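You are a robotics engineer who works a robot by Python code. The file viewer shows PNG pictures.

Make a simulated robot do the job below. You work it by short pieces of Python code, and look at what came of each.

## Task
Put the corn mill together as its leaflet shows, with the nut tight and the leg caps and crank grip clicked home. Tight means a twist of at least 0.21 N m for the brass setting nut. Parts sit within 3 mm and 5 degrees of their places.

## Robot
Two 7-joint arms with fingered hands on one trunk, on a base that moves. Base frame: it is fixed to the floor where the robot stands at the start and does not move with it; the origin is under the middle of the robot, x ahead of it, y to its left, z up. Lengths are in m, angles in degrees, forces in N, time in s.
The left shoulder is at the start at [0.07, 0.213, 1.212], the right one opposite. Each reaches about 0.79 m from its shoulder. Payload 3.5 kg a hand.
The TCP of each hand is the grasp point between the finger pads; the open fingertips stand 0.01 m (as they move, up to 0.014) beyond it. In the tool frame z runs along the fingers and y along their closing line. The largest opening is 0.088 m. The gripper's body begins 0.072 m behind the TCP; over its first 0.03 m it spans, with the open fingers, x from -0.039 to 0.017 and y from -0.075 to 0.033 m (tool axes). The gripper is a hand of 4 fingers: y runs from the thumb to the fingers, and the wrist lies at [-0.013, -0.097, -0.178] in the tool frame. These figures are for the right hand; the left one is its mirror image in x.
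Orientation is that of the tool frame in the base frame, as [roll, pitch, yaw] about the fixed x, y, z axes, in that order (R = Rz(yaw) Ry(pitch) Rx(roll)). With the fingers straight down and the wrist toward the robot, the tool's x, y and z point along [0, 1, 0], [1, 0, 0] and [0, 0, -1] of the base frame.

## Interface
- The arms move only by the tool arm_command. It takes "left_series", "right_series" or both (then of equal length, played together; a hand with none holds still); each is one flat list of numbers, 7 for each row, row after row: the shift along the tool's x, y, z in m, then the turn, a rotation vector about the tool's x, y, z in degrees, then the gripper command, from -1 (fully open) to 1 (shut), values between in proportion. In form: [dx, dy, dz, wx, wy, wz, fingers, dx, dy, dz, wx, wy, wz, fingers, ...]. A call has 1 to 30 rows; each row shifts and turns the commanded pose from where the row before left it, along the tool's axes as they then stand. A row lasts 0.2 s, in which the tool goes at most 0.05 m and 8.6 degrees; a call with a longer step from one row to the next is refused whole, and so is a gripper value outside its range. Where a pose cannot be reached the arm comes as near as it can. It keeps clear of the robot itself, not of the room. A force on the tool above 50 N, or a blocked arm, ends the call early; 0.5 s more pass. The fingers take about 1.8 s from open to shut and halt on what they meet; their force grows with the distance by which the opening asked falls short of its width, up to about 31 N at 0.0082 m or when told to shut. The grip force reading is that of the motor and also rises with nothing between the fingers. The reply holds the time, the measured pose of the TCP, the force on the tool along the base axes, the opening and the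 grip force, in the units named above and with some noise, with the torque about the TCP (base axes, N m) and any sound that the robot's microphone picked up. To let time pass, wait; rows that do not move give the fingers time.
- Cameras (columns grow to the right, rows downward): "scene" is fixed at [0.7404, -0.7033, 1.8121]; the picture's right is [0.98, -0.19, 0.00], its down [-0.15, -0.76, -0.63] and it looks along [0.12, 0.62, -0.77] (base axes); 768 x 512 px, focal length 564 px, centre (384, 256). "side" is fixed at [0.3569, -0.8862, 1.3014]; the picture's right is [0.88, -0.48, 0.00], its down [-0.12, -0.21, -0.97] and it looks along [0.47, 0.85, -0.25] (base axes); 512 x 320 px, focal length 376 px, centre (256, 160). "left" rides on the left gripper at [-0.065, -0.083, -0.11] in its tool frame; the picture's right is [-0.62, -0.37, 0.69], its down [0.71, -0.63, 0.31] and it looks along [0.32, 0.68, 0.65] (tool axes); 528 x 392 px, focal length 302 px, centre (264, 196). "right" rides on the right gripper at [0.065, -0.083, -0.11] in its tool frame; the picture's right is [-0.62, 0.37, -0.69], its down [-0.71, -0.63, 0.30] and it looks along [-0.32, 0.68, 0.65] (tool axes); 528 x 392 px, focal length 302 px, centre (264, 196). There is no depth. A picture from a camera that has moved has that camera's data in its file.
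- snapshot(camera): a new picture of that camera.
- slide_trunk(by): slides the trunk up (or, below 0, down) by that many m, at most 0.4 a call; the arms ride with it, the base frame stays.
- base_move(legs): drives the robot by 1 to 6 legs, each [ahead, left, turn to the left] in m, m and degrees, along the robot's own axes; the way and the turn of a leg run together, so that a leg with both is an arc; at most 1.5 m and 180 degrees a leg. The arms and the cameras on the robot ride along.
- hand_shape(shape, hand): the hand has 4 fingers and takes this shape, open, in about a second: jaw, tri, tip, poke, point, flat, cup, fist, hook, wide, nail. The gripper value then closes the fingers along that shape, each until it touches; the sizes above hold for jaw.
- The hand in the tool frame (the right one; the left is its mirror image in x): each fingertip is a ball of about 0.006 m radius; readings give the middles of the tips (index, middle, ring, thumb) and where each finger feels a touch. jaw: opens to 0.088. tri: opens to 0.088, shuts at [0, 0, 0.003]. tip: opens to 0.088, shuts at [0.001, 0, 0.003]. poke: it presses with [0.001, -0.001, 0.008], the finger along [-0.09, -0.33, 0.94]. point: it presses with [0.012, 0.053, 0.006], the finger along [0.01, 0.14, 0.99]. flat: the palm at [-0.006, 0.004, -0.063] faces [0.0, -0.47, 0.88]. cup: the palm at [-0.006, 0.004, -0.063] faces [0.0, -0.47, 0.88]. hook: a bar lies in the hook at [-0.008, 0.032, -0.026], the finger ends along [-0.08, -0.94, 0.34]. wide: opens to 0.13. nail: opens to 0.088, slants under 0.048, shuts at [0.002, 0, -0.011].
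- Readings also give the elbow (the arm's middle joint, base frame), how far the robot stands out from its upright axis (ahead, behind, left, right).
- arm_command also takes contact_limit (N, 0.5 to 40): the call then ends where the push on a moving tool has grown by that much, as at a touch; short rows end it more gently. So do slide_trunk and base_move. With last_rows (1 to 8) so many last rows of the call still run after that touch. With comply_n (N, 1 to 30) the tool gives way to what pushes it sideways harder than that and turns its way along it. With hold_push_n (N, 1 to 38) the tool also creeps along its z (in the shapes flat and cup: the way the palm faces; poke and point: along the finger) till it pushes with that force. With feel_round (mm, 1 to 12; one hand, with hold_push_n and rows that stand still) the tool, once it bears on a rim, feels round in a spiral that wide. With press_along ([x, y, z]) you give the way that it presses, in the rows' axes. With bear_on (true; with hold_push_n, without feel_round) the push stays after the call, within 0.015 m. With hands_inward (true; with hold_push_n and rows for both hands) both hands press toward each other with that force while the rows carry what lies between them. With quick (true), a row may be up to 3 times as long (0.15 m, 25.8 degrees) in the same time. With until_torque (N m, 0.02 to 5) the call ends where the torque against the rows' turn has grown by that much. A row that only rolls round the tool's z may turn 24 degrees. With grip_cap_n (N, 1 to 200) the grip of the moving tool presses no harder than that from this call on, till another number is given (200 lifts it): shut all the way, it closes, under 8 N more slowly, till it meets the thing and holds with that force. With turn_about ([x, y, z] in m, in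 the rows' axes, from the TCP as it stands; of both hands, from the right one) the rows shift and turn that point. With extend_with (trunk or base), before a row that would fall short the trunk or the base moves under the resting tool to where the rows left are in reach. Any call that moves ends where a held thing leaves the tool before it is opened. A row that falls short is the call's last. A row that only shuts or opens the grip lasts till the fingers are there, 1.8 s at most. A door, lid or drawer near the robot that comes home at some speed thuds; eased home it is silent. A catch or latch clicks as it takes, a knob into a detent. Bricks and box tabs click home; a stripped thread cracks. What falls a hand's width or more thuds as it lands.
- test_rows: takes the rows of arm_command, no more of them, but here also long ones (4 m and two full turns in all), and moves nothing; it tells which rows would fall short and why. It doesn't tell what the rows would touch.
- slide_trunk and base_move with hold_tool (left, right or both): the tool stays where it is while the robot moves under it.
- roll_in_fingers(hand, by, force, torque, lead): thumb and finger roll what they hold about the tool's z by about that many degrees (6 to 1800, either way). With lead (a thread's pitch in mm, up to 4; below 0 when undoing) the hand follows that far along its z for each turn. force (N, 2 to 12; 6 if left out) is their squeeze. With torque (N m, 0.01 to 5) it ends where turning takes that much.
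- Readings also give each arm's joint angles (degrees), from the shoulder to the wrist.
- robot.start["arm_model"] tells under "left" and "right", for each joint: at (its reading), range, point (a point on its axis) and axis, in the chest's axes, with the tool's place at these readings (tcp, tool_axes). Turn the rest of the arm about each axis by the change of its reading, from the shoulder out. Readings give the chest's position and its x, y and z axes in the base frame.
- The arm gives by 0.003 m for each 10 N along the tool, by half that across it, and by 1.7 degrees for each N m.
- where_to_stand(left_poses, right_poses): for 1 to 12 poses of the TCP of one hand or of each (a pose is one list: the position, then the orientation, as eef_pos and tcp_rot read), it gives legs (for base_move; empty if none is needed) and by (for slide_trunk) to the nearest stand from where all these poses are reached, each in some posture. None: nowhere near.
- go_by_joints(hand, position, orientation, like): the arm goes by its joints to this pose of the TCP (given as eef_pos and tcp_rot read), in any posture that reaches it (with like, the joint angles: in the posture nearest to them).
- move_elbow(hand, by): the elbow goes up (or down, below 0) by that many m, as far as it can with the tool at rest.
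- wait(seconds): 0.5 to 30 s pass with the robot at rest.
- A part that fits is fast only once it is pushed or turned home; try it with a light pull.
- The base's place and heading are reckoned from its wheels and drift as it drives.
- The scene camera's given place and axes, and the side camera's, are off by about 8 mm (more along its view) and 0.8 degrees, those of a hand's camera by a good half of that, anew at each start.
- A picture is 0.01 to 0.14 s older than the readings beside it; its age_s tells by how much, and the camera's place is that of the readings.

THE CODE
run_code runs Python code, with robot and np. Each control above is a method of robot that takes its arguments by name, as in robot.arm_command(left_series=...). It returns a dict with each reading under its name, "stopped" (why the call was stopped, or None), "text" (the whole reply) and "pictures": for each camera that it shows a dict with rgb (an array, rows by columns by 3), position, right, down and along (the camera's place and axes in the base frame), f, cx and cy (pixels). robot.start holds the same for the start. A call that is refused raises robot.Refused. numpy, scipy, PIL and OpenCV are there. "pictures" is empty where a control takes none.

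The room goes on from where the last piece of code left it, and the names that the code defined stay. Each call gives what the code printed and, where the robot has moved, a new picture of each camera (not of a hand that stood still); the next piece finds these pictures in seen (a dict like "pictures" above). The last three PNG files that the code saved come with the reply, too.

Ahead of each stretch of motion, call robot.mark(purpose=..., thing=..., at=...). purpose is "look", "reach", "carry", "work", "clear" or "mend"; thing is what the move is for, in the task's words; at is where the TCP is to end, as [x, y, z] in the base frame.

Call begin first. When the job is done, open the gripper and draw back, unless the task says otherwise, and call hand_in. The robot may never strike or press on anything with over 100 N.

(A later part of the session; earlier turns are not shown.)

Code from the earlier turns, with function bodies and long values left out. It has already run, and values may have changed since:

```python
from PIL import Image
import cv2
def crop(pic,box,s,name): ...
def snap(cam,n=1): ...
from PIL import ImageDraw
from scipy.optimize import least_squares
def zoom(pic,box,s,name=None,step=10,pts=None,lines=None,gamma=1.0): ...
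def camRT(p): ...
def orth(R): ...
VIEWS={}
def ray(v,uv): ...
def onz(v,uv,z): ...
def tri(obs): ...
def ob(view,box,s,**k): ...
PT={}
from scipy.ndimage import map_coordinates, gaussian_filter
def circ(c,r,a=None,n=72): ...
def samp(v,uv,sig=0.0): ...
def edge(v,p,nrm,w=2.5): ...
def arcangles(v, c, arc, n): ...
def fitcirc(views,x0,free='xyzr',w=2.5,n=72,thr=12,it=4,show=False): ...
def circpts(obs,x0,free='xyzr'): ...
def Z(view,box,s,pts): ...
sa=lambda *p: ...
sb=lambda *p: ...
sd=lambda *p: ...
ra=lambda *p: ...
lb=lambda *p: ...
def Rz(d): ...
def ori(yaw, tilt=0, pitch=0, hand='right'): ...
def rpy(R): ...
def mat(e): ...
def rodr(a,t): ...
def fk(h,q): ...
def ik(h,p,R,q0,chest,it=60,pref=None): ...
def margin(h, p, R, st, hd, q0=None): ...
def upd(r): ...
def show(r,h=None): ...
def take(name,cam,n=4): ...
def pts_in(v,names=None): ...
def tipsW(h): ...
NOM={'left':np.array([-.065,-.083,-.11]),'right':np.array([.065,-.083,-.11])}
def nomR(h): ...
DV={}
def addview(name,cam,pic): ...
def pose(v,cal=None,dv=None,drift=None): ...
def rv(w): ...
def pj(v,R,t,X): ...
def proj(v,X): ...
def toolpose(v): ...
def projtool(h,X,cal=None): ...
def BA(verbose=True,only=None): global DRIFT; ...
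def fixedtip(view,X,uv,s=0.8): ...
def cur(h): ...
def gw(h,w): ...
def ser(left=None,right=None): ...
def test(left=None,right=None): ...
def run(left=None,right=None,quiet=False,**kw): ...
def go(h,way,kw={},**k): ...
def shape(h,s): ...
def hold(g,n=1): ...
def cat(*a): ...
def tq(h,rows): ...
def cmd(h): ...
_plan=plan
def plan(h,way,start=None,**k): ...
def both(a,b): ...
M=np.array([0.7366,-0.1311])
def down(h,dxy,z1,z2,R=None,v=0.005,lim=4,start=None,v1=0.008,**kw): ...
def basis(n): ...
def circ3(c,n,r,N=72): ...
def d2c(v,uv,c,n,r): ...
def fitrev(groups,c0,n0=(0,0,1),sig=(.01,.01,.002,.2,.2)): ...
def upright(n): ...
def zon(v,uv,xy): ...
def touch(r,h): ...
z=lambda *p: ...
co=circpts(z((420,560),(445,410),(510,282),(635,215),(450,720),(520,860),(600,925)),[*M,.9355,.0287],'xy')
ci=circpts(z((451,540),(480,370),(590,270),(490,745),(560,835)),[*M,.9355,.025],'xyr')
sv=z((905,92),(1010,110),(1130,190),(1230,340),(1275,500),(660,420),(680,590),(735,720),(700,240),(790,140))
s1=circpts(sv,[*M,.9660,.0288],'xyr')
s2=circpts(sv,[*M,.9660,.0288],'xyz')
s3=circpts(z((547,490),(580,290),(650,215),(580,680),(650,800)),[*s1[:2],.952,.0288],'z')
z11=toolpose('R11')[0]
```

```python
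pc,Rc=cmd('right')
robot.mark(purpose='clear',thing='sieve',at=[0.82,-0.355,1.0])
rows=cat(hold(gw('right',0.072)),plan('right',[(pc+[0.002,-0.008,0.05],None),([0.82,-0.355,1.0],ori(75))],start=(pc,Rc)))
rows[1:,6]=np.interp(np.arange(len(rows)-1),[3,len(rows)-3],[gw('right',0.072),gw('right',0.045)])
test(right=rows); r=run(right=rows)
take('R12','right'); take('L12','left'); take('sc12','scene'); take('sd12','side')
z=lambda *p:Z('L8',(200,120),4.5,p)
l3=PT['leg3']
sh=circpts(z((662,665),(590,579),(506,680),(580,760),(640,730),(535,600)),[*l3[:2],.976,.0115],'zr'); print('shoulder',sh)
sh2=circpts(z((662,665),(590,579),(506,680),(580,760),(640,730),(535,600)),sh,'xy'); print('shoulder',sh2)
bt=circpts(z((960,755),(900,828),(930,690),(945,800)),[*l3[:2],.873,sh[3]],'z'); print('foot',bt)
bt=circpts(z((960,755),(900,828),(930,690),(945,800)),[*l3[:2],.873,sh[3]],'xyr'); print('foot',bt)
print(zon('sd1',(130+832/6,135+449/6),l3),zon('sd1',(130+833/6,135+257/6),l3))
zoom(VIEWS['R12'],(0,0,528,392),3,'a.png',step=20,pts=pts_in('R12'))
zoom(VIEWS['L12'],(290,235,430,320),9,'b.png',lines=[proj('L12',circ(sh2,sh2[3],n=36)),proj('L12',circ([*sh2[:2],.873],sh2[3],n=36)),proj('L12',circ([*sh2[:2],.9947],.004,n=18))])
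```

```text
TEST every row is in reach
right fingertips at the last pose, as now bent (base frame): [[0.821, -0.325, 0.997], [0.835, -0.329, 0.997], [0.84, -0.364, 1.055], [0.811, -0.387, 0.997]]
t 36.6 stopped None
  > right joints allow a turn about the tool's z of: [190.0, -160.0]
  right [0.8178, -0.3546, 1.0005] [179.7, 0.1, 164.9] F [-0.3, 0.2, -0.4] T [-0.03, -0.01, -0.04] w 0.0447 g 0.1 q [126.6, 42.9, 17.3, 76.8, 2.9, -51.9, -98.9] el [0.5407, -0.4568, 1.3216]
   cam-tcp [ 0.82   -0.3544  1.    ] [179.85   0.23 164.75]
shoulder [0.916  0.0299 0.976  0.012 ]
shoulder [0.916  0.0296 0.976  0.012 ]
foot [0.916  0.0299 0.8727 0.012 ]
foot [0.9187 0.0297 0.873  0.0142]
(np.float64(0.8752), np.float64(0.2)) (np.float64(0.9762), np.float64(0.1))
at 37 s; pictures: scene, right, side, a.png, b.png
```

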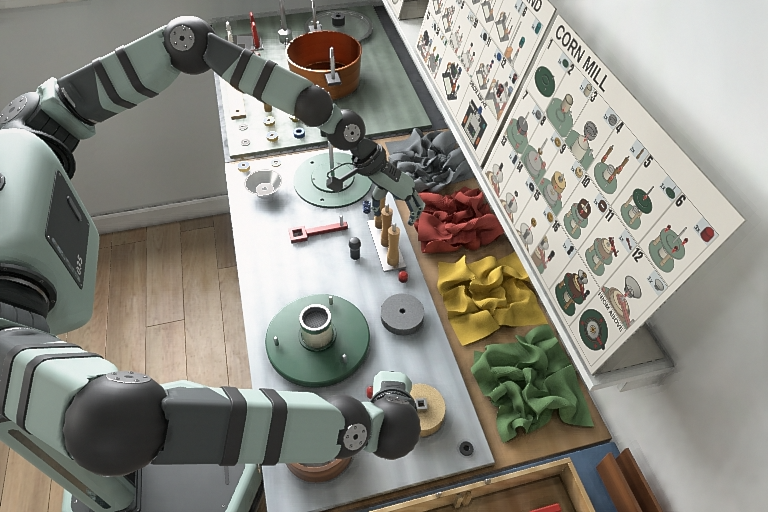

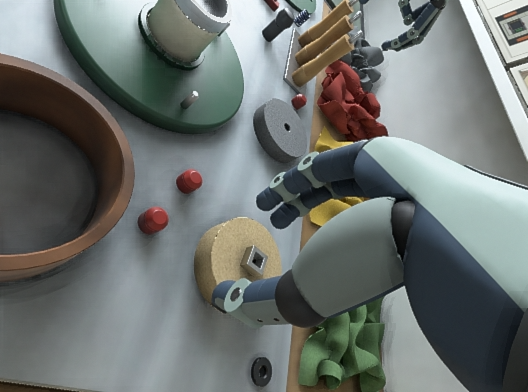

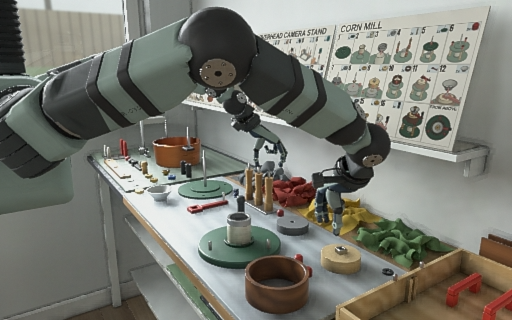

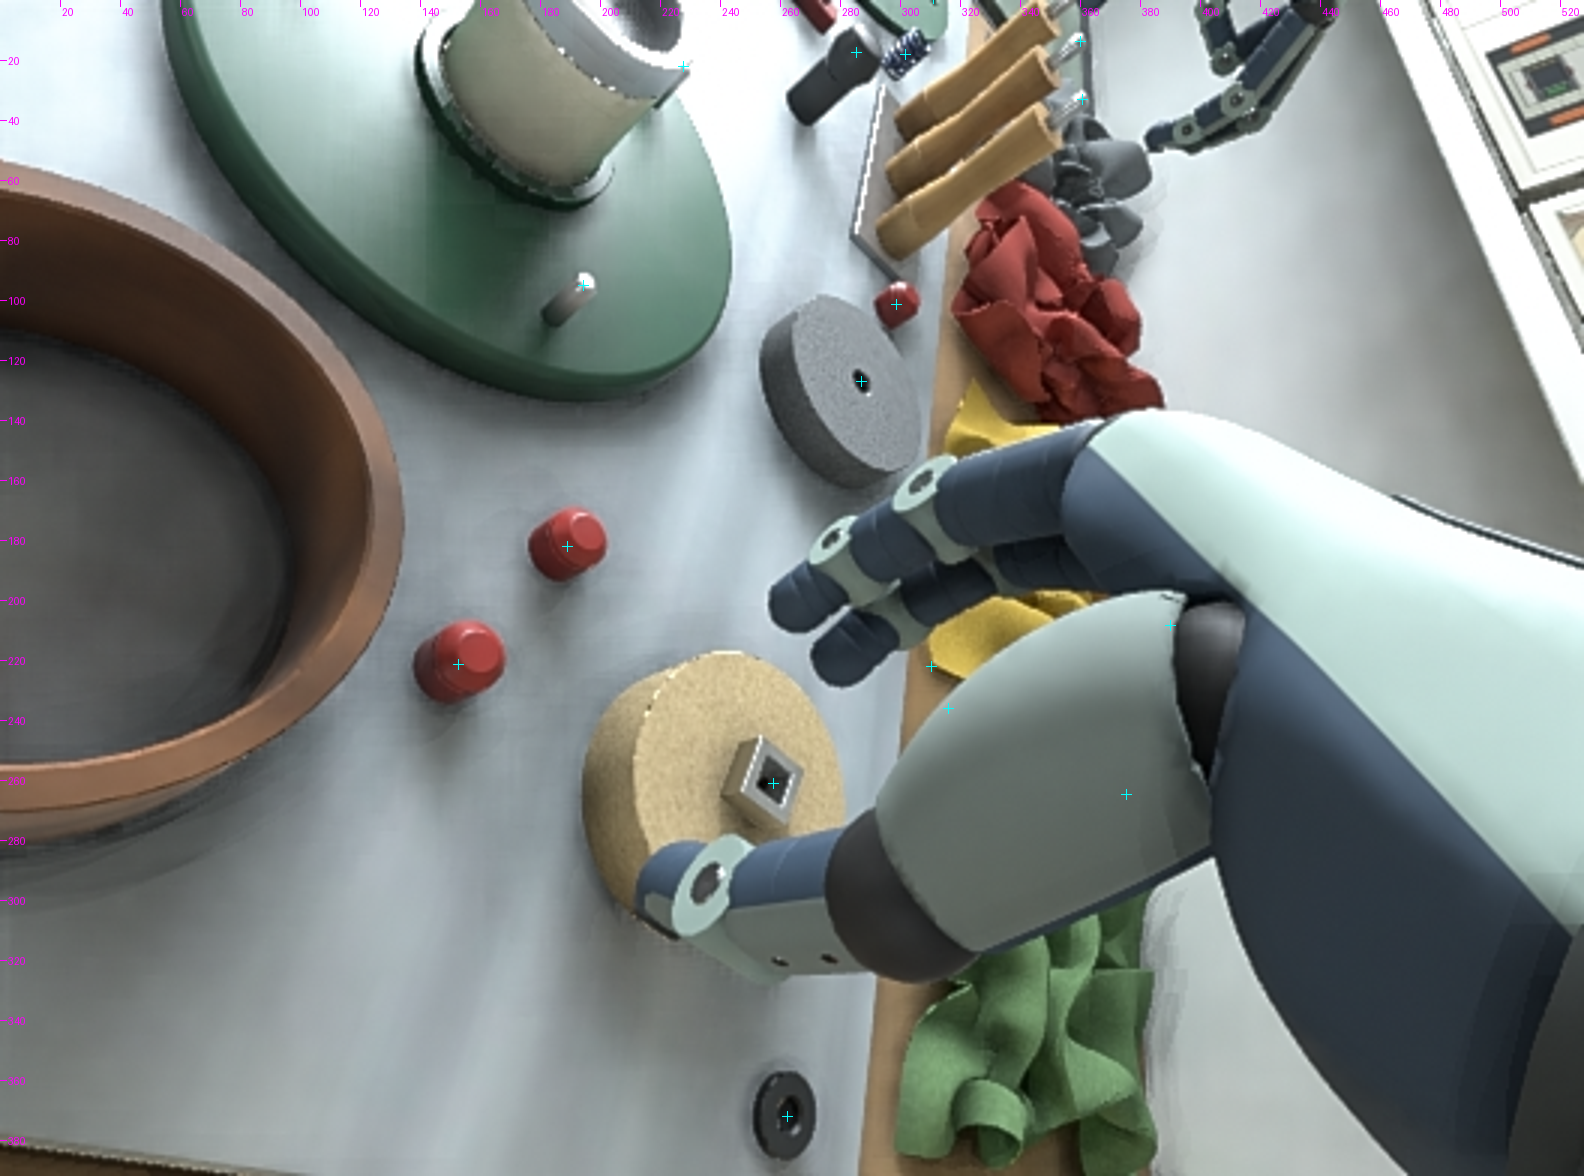

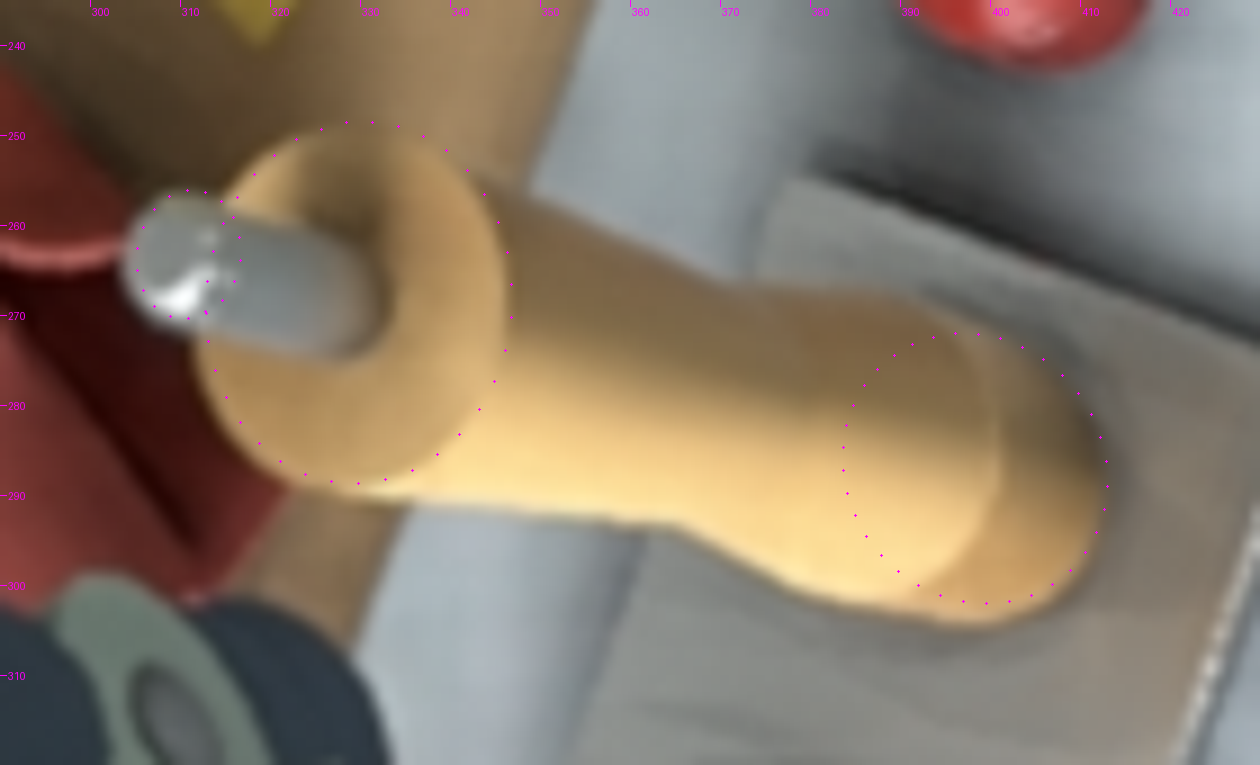

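```python
ob('R12',(0,0),3,pinC=(585,284),bed=(861,380),run=(772,783),bw=(788,1114),cap1=(897,305),cap2=(568,544),cap3=(460,661),leg3=(1081,97),leg2=(1078,39))
def grasp(h,tgt,R,w,cap,v=0.02,off=(0,-0.001,0),start=None):
    pc,Rc=start or cmd(h); p,_=cur(h)
    rows=cat(plan(h,[(np.array(tgt)-R@np.array(off),R)],v=v,g=gw(h,w),start=(pc,Rc)),hold(1))
    r=run(**{h:rows},grip_cap_n=cap); touch(r,h); return r
tgt=[0.9160,0.0297,0.968]
robot.mark(purpose='reach',thing='leg',at=tgt)
r=grasp('left',tgt,ori(-25),0.044,28)
take('L13','left')
zoom(VIEWS['L13'],(220,200,400,330),7,'a.png',lines=[proj('L13',circ(sh2,sh2[3],n=36)),proj('L13',circ([*sh2[:2],.874],.013,n=36)),proj('L13',circ([*sh2[:2],.9947],.004,n=18))])
```

```text
t 40.4 stopped None
  > left joints allow a turn about the tool's z of: [50.0, -60.0]
  left [0.9153, 0.0287, 0.9675] [180.0, -0.2, 65.0] F [-0.2, -0.9, -0.3] T [-0.03, 0.01, 0.0] w 0.0143 g 19.5 q [108.3, 9.7, 44.3, 65.8, 25.0, -10.1, -47.2] el [0.6025, 0.1974, 1.2846]
   cam-tcp [0.917  0.0302 0.9659] [-179.79   -0.06   64.88]
[[-0.0078, 0.0128, 0.0044], [0.0073, 0.012, 0.0025], [0.021, -0.0064, -0.0521], [0.0003, -0.0132, 0.0022]] ['left_touch: [[-0.0059, 0.0101, 0.0036], [0.0049, 0.0106, 0.0033], -, [0.0001, -0.01, 0.0018]]']
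at 40 s; pictures: scene, left, side, a.png
```

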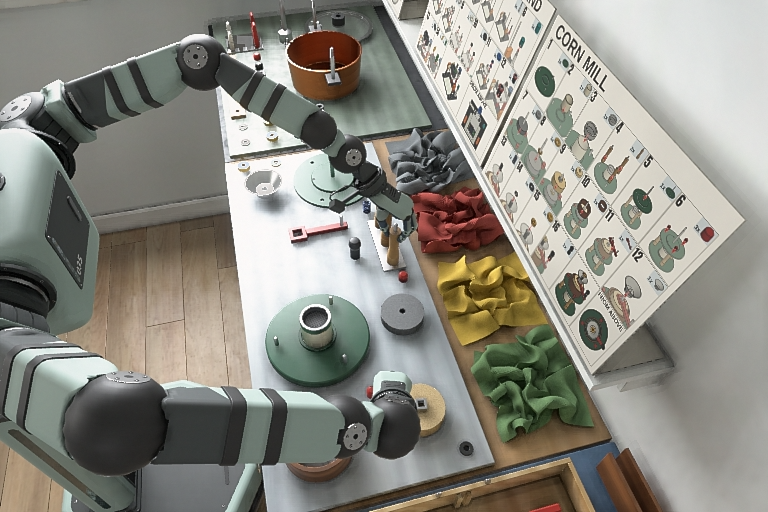

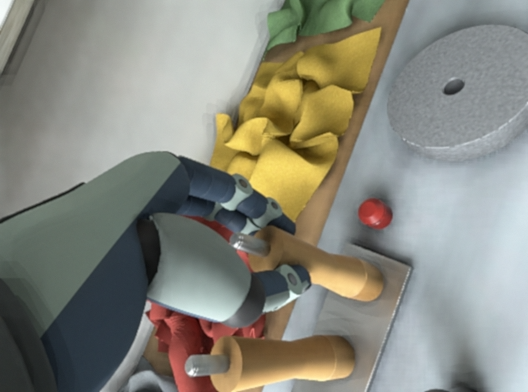

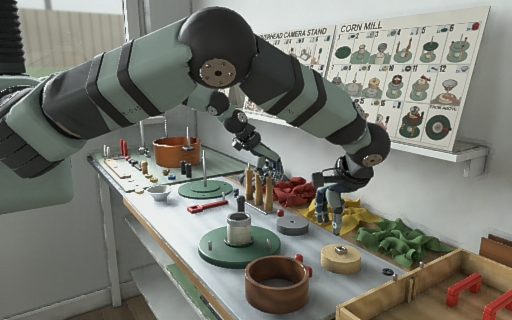

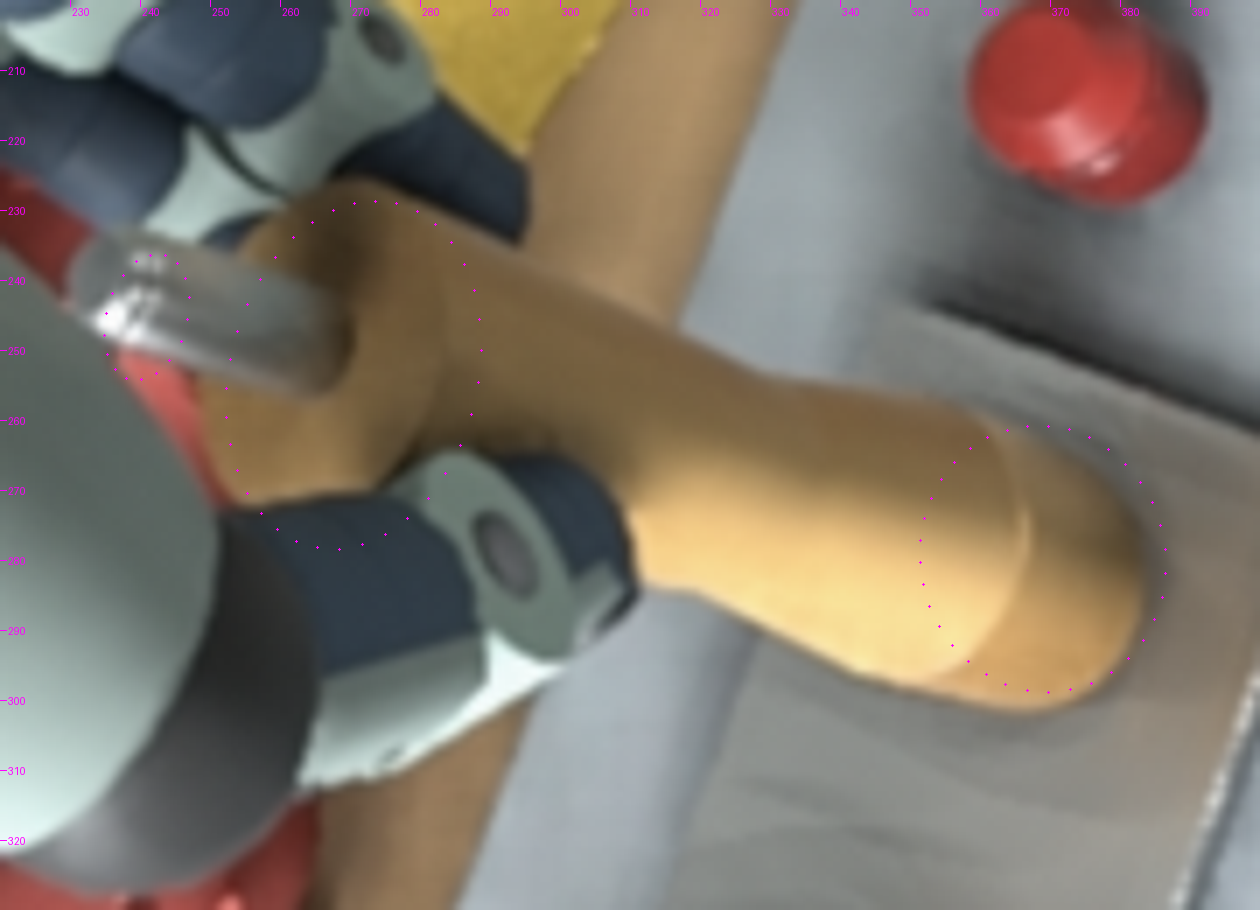

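```python
PC=PT['pinC']
robot.mark(purpose='carry',thing='leg',at=[PC[0],PC[1],0.979])
pc,Rc=cmd('left')
up=pc+[-0.0005,0,0.034]
rows=cat(_plan('left',[(up,Rc)],start=(pc,Rc),v=0.012,n=3,ease=False),
  _plan('left',[(up+[-0.02,-0.025,0.028],None),([PC[0]+0.012,PC[1]+0.02,1.028],None),([PC[0],PC[1],1.009],ori(-25))],start=(up,Rc),v=0.032))
test(left=rows); r=run(left=rows)
take('L14','left'); take('R14','right'); take('sd14','side'); take('sc14','scene')
def legview(n,P):
    c=proj('L'+n,P); zoom(VIEWS['L'+n],(220,200,430,340),6,'a.png',pts=[c])
    c=proj('R'+n,P).astype(int); 
    if 0<c[0]<528 and 0<c[1]<392: zoom(VIEWS['R'+n],(c[0]-25,max(0,c[1]-95),c[0]+115,c[1]+25),8,'b.png',pts=[proj('R'+n,P)])
    a=proj('sd'+n,P).astype(int); b=proj('sc'+n,P).astype(int)
    i1=zoom(VIEWS['sd'+n],(a[0]-18,a[1]-62,a[0]+18,a[1]+13),14,pts=[proj('sd'+n,P)]); i2=zoom(VIEWS['sc'+n],(b[0]-20,b[1]-60,b[0]+16,b[1]+15),14,pts=[proj('sc'+n,P)])
    im=Image.new('RGB',(i1.width*2,i1.height)); im.paste(i1,(0,0)); im.paste(i2,(i1.width,0)); im.save('c.png'); print('boxes',(a[0]-18,a[1]-62),(b[0]-20,b[1]-60),(c[0]-25,max(0,c[1]-95)))
legview('14',PC)
```

```text
TEST every row is in reach
left fingertips at the last pose, as now bent (base frame): [[0.787, -0.208, 1.005], [0.793, -0.195, 1.006], [0.782, -0.174, 1.061], [0.766, -0.19, 1.007]]
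t 43.7 stopped None
  > left joints allow a turn about the tool's z of: [90.0, -10.0]
  left [0.7787, -0.1949, 1.0103] [180.0, -0.1, 65.1] F [-0.2, 0.6, -0.6] T [-0.02, -0.03, -0.01] w 0.0139 g 19.9 q [118.0, -14.2, 60.1, 79.6, 44.7, 2.1, -18.2] el [0.5749, 0.0679, 1.3302]
   cam-tcp [ 0.7775 -0.1965  1.0083] [-179.81   -0.     65.05]
boxes (np.int64(250), np.int64(177)) (np.int64(324), np.int64(295)) (np.int64(169), 0)
at 44 s; pictures: scene, left, side, a.png, b.png, c.png
```

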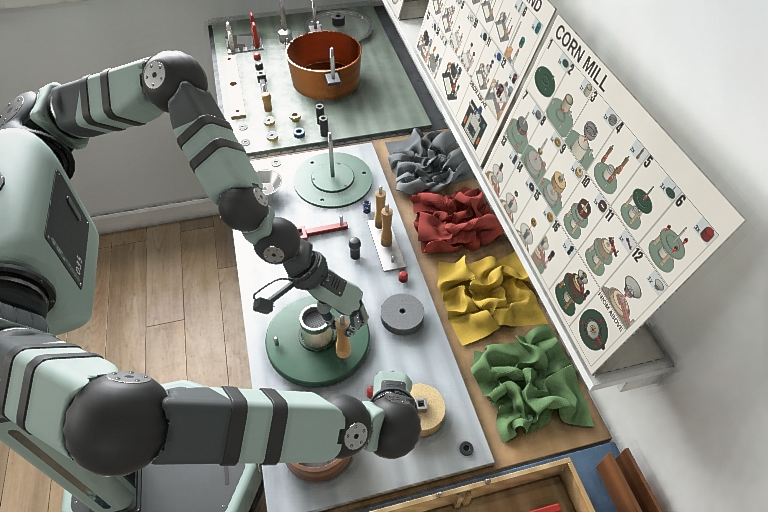

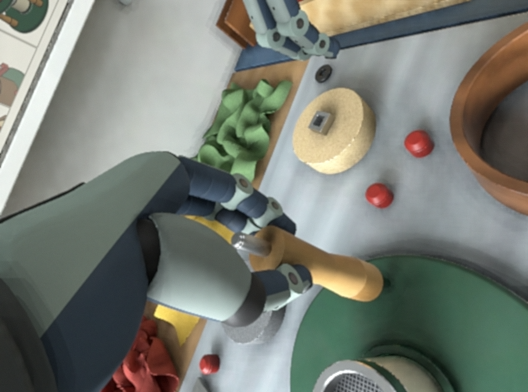

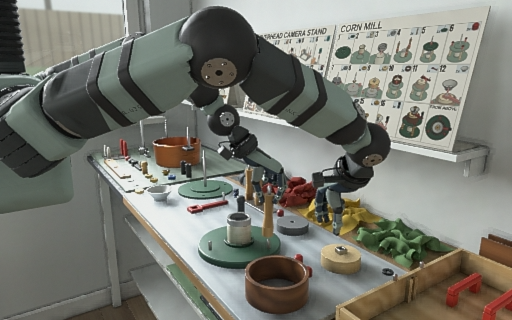

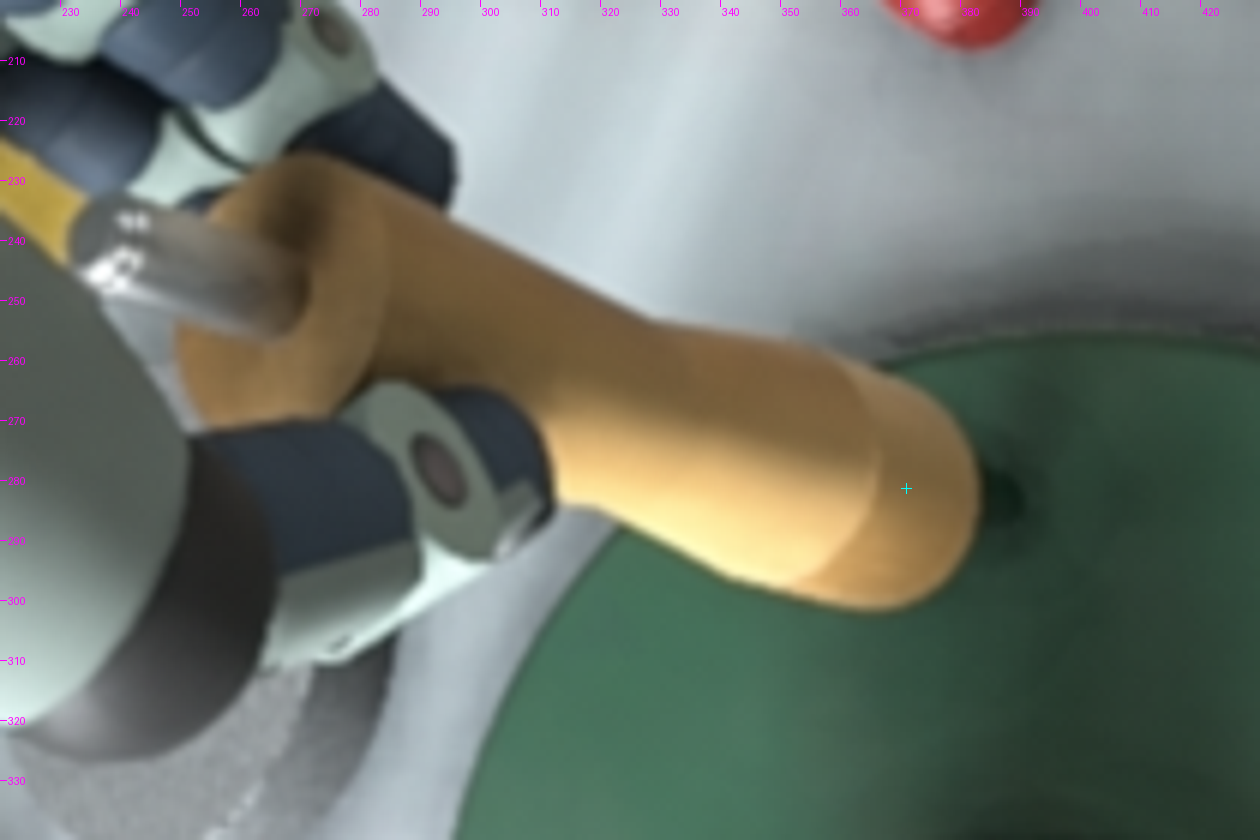

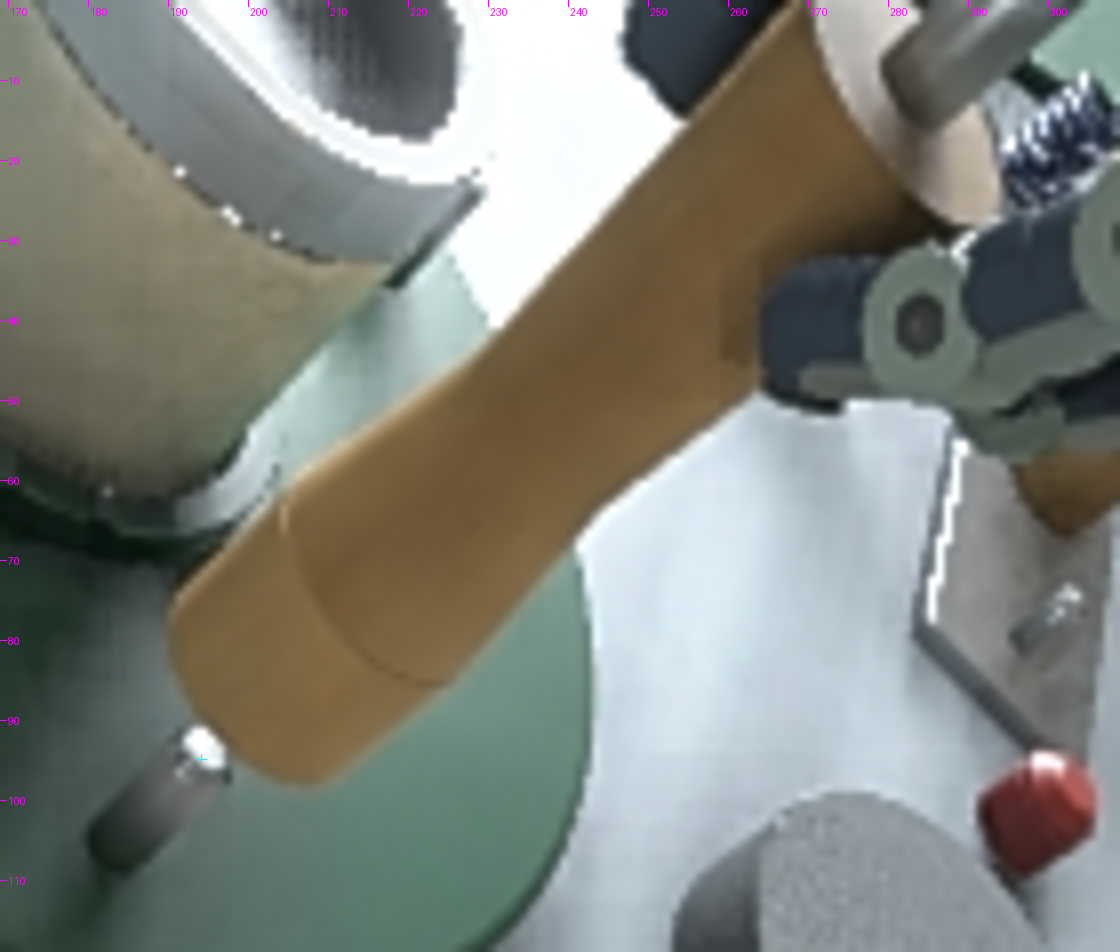

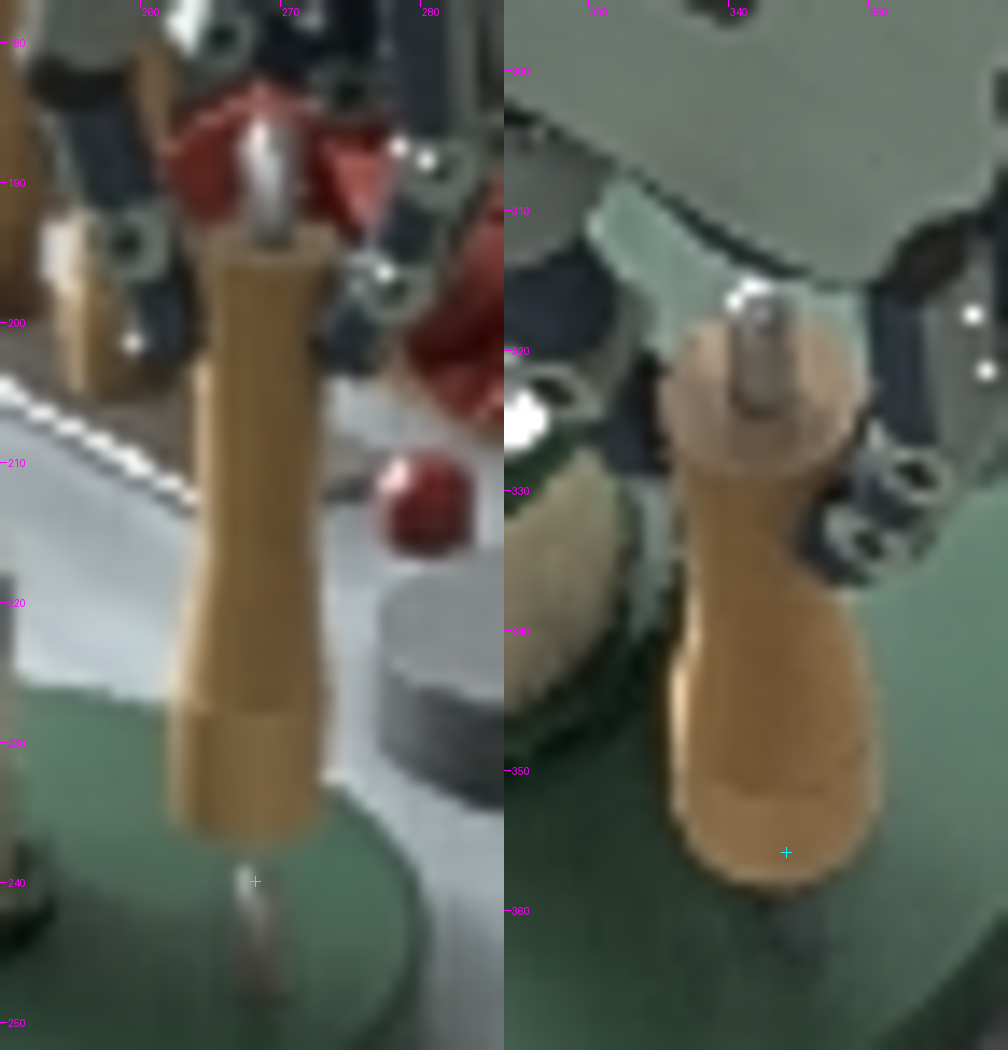

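```python
from scipy.spatial import cKDTree
def dens(prof,step=0.001):
    out=[];idx=[]
    for i in range(len(prof)-1):
        a,b=np.array(prof[i]),np.array(prof[i+1]); n=max(1,int(np.linalg.norm(b-a)/step))
        for k in range(n): idx.append(i+k/n)
    idx.append(len(prof)-1); return np.array(idx)
def prof_at(prof,t):
    P=np.array(prof); i=np.arange(len(P)); return np.interp(t,i,P[:,0]),np.interp(t,i,P[:,1])
def surf(c,n,prof,t,a):
    B=basis(n); h,r=prof_at(prof,t); return np.asarray(c)+np.outer(r*np.cos(a),B[:,0])+np.outer(r*np.sin(a),B[:,1])+np.outer(h,B[:,2])
def sil(v,c,n,prof,gap=1.0):
    t=dens(prof); A=np.linspace(0,2*np.pi,240,endpoint=False); T,AA=np.repeat(t,240),np.tile(A,len(t))
    P=proj(v,surf(c,n,prof,T,AA)); lo=P.min(0)-3; S=min(8,2400/(P.max(0)-lo).max()); sz=((P.max(0)+3-lo)*S).astype(int)
    m=np.zeros((sz[1],sz[0]),np.uint8); Q=((P-lo)*S).reshape(len(t),240,2)
    for i in range(len(t)-1): cv2.fillConvexPoly(m,cv2.convexHull(np.round(Q[i:i+2].reshape(-1,2)).astype(np.int32)),1)
    ct=max(cv2.findContours(m,cv2.RETR_EXTERNAL,cv2.CHAIN_APPROX_NONE)[0],key=len)[:,0].astype(float)
    cs=gaussian_filter(ct,(S*1.0,0),mode='wrap'); tg=np.roll(cs,-1,0)-np.roll(cs,1,0); nr=np.stack([-tg[:,1],tg[:,0]],1); nr/=np.linalg.norm(nr,axis=1)[:,None]+1e-9
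    k=np.arange(0,len(ct),max(1,int(S*gap))); ct,nr=ct[k],nr[k]
    q=np.clip((ct+3*nr).astype(int),0,sz-1)
    if m[q[:,1],q[:,0]].mean()>.5: nr=-nr
    p=ct/S+lo; d,j=cKDTree(P).query(p,k=12); e=((P[j]-p[:,None])*nr[:,None]).sum(-1); j=j[np.arange(len(j)),(e-0.05*d).argmax(1)]
    return T[j],AA[j],P[j],nr
def inview(v,p,m=4):
    H,W=VIEWS[v]['rgb'].shape[:2]; return (p[:,0]>m)&(p[:,0]<W-m)&(p[:,1]>m)&(p[:,1]<H-m)
def nrm(x): n=np.array([x[0],x[1],1.]); return n/np.linalg.norm(n)
def fitsil(views,proff,c0,n0=(0,0,1),col=None,pp=(),sig=(.01,.01,.01,.2,.2),psig=None,ws=(4,2.5,1.5,1.5),thr=10,keep=None,say=True):
    x=np.r_[c0[:3],n0[0]/n0[2],n0[1]/n0[2],pp]; x0=x.copy(); sg=np.r_[sig,[.003]*len(pp) if psig is None else psig]
    pf=proff if callable(proff) else (lambda q:proff)
    for w in ws:
        D=[]
        for v in views:
            t,a,p,nr=sil(v,x[:3],nrm(x[3:5]),pf(x[5:])); s,g=edge(v,p,nr,w if VIEWS[v]['cam'] in NOM else min(w,2)); e=p+s[:,None]*nr
            m=(g>thr)&inview(v,e)
            if col is not None: m&=col(samp(v,e-1.6*nr))&~col(samp(v,e+2.2*nr))
            if keep is not None: m&=keep(v,e,t,a)
            D.append((v,t[m],a[m],e[m],nr[m]))
        def res(y):
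            r=np.concatenate([((proj(v,surf(y[:3],nrm(y[3:5]),pf(y[5:]),t,a))-e)*nr).sum(1)/.35 for v,t,a,e,nr in D if len(t)])
            return np.r_[0.4*r/(1+(r/1.5)**2)**.4,(y-x0)/sg]
        s=least_squares(res,x,x_scale=np.r_[[.001]*3,.01,.01,[.001]*len(pp)],diff_step=None); x=s.x
    FIT.update(D=D,x=x,prof=pf(x[5:]),cov=np.linalg.inv(s.jac.T@s.jac))
    if say:
        print('c',x[:3],'lean',np.round(np.degrees(np.arctan(x[3:5])),2),'pp',x[5:],'+-',np.round(np.sqrt(np.diag(FIT['cov']))[:5]*[1e3,1e3,1e3,57,57],2))
        print('   ',{v:(len(t),round(float(np.median(abs(((proj(v,surf(x[:3],nrm(x[3:5]),pf(x[5:]),t,a))-e)*nr).sum(1)))),2)) for v,t,a,e,nr in D if len(t)})
    return x[:3],nrm(x[3:5]),x[5:]
FIT={}
def showfit(name,size=700,extra=None):
    ims=[];x=FIT['x']
    for v,t,a,e,nr in FIT['D']:
        P=sil(v,x[:3],nrm(x[3:5]),FIT['prof'],1.5)[2]; H,W=VIEWS[v]['rgb'].shape[:2]
        lo=np.clip(P.min(0)-14,0,[W-20,H-20]).astype(int); hi=np.clip(P.max(0)+14,20,[W,H]).astype(int); s=size/(hi-lo).max()
        im=zoom(VIEWS[v],(*lo,*hi),s,lines=[P],step=20); d=ImageDraw.Draw(im)
        for q in (e-lo)*s: d.point(tuple(q),fill=(0,255,0)); d.point((q[0]+1,q[1]),fill=(0,255,0))
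        if extra is not None:
            for q in (proj(v,extra)-lo)*s: d.ellipse([q[0]-1,q[1]-1,q[0]+1,q[1]+1],fill=(0,255,255))
        ims.append(im)
    W=sum(i.width for i in ims); im=Image.new('RGB',(W,max(i.height for i in ims))); o=0
    for i in ims: im.paste(i,(o,0)); o+=i.width
    im.save(name)
wood=lambda c:((c[:,0]-c[:,2])/(c.sum(1)+1)>0.11)&(c[:,1]>0.55*c[:,0])
red=lambda c:(c[:,0]>1.6*c[:,1])&(c[:,0]>1.6*c[:,2])
green=lambda c:(c[:,1]>1.2*c[:,0])&(c[:,1]>1.08*c[:,2])
legp=lambda q:[(0,q[0]),(.02,q[0]),(.0205,q[1]),(.028,q[1]),(q[4],q[2]),(q[5],q[3])]
c,n,LEGQ=fitsil(['L14','R14','sd14','sc14'],legp,[.7775,-.1965,.916],(.02,0,1),wood,pp=[.013,.013,.0095,.012,.05,.102],psig=[.003,.003,.003,.003,.01,.002])
showfit('a.png',600,extra=np.vstack([circ([*PC[:2],z],.004,n=16) for z in(.885,.907)]))
print(PC)
```

```text
c [ 0.7779 -0.1947  0.9175] lean [ 0.79 -1.89] pp [0.0134 0.012  0.0091 0.012  0.0524 0.1017] +- [0.18 0.11 0.4  0.19 0.11]
    {'L14': (193, 0.11), 'R14': (124, 0.14), 'sd14': (80, 0.5), 'sc14': (63, 0.51)}
[ 0.7786 -0.1959  0.907 ]
at 44 s; pictures: a.png
```

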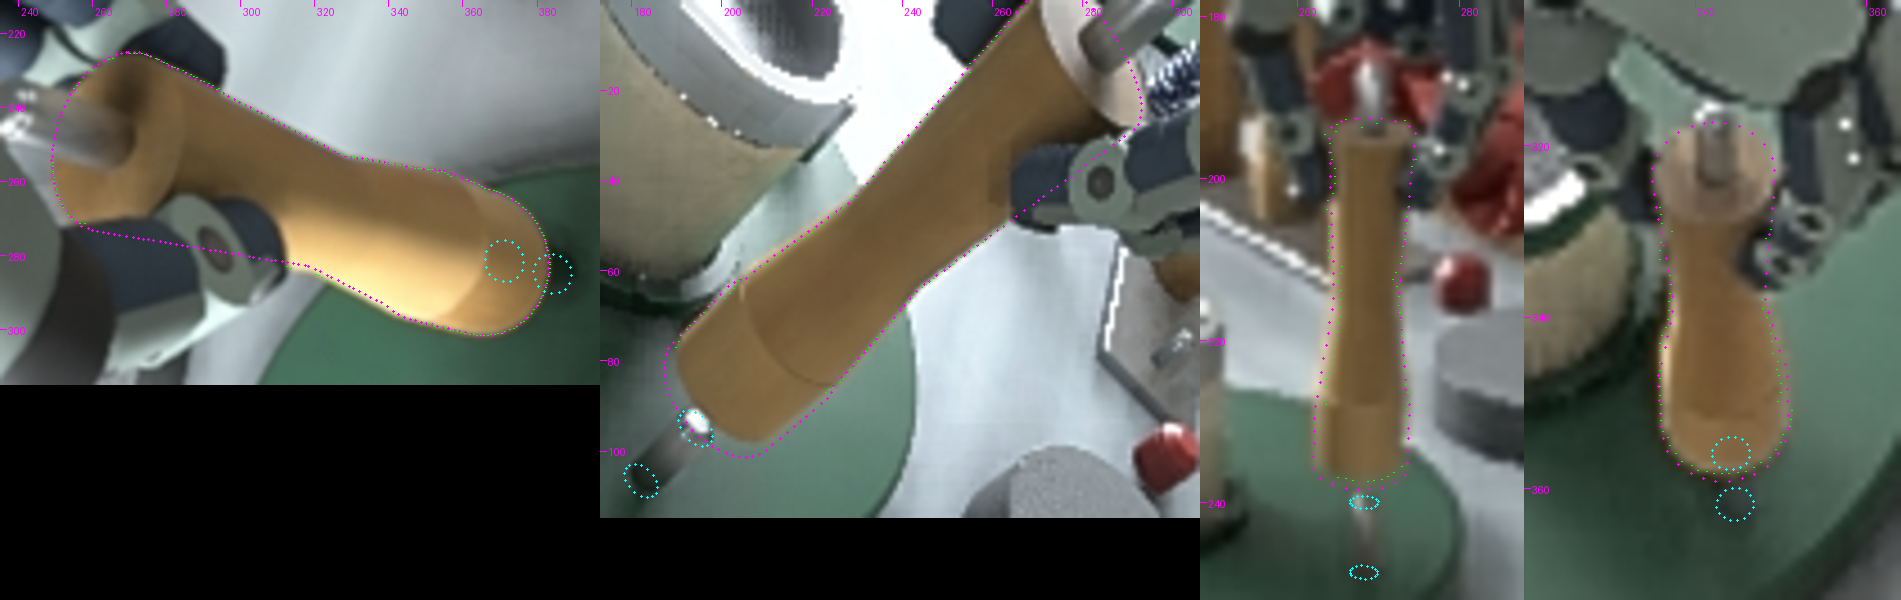

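```python
BA(verbose=False)
BODY={}
capp=lambda q:[(0,q[0]),(q[1],q[0]),(q[2],q[3])]
c,n,CAPQ=fitsil(['R12','R10','L4','R1'],capp,[*PT['cap2'][:2],.869],col=red,pp=[.009,.014,.019,.0065],sig=(.01,.01,.003,1e-4,1e-4)); showfit('a.png',350)
BODY['cap2']=(c,n,capp(CAPQ),red); ZMAT=c[2]
for k,vs in(('cap3',['R12','L4','R1']),('cap1',['R12','R10','L8','R1'])):
    c,n,_=fitsil(vs,capp(CAPQ),[*PT[k][:2],ZMAT],col=red,sig=(.01,.01,.003,1e-4,1e-4)); BODY[k]=(c,n,capp(CAPQ),red)
basep=lambda q:[(0,q[0]),(q[1]-.002,q[0]),(q[1]-.0006,q[0]-.0006),(q[1],q[0]-.002)]
c,n,BQ=fitsil(['R12','R10','L4','R1','right0','L2'],basep,[*M,.869],col=green,pp=[.0985,.016],sig=(.01,.01,.003,.002,.002)); showfit('b.png',330)
BODY['base']=(c,n,basep(BQ),green)
def resect(v,names=None,pts=None,say=True,sv=None):
    names=names or list(BODY); DV[v]=np.zeros(6); sv=np.r_[[.0008]*3,[np.radians(.1)]*3] if sv is None else sv
    for w in (3,1.5,1.5):
        D=[]
        for k in names:
            c,n,pf,col=BODY[k]; Rv,tv=pose(v)
            Y=(surf(c,n,pf,np.zeros(12),np.arange(12)*.52)-tv)@Rv
            if Y[:,2].min()<0.05: continue
            if not inview(v,proj(v,surf(c,n,pf,np.zeros(24),np.arange(24)*.26))).any(): continue
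            t,a,p,nr=sil(v,c,n,pf,gap=2.0 if k in('base','deck') else 1.0); s,g=edge(v,p,nr,w); e=p+s[:,None]*nr
            m=(g>10)&inview(v,e)&col(samp(v,e-1.6*nr))&~col(samp(v,e+2.2*nr))
            if m.sum()>8: D.append((k,surf(c,n,pf,t[m],a[m]),e[m],nr[m]))
        def res(d):
            R,t=pose(v,dv={v:d}); r=np.concatenate([((pj(VIEWS[v],R,t,X)-e)*nr).sum(1)/.35 for k,X,e,nr in D]+[np.zeros(0)])
            rp=[(pj(VIEWS[v],R,t,X)-uv)/.3 for X,uv in (pts or [])]
            return np.r_[0.4*r/(1+(r/1.5)**2)**.4,d/sv,np.ravel(rp)]
        DV[v]=least_squares(res,DV[v],x_scale=.001).x
    if say: print(v,'dv',np.round(DV[v][:3]*1e3,1),np.round(np.degrees(DV[v][3:]),2),{k:(len(X),round(float(np.median(abs(((proj(v,X)-e)*nr).sum(1)))),2)) for k,X,e,nr in D})
resect('L14'); resect('R14')
legp=lambda q:[(0,q[0]),(q[6],q[0]),(q[6]+.0005,q[1]),(q[4],q[2]),(q[5],q[3])]
c,n,LEGQ=fitsil(['L14','R14','sd14','sc14'],legp,[.7779,-.1947,.919],(.014,-.03,1),wood,pp=[.012,.0125,.0092,.012,.05,.101,.02],psig=[.001,.001,.001,.001,.01,.002,.005])
PC=PT['pinC']; print(PC)
showfit('c.png',600,extra=np.vstack([circ([*PC[:2],z],.004,n=16) for z in(.885,.907)]))
```

```text
c [ 0.8177 -0.2615  0.8714] lean [-0. -0.] pp [0.0097 0.0139 0.0181 0.0059] +- [0.12 0.1  0.22 0.01 0.01]
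    {'R12': (65, 0.2), 'R10': (79, 0.1), 'L4': (74, 0.11), 'R1': (53, 0.12)}
c [ 0.8031 -0.3137  0.8717] lean [0. 0.] pp [] +- [0.11 0.1  0.15 0.01 0.01]
    {'R12': (62, 0.21), 'L4': (81, 0.1), 'R1': (55, 0.11)}
c [ 0.9285 -0.0163  0.8714] lean [ 0. -0.] pp [] +- [0.22 0.13 0.28 0.01 0.01]
    {'R12': (31, 0.48), 'R10': (56, 0.19), 'L8': (67, 0.32), 'R1': (46, 0.2)}
c [ 0.7357 -0.1305  0.8715] lean [ 0.14 -0.15] pp [0.0998 0.0142] +- [0.07 0.03 0.12 0.07 0.04]
    {'R12': (215, 0.21), 'R10': (289, 0.09), 'L4': (241, 0.15), 'R1': (161, 0.2), 'right0': (300, 0.26), 'L2': (192, 0.08)}
L14 dv [ 1.3  0.7 -0.3] [ 0.13 -0.04 -0.06] {'cap2': (71, 0.2), 'cap3': (72, 0.16), 'cap1': (54, 0.21), 'base': (101, 0.14)}
R14 dv [ 0.2 -0.   0.3] [0.03 0.05 0.05] {'cap2': (65, 0.17), 'cap3': (59, 0.17), 'cap1': (32, 0.17), 'base': (106, 0.11)}
c [ 0.7771 -0.1939  0.9212] lean [ 1.47 -1.77] pp [0.013  0.0127 0.0092 0.0122 0.0508 0.0984 0.0205] +- [0.14 0.11 0.3  0.16 0.12]
    {'L14': (201, 0.14), 'R14': (159, 0.28), 'sd14': (67, 0.27), 'sc14': (60, 0.42)}
[ 0.7783 -0.1957  0.9073]
at 44 s; pictures: a.png, b.png, c.png
```

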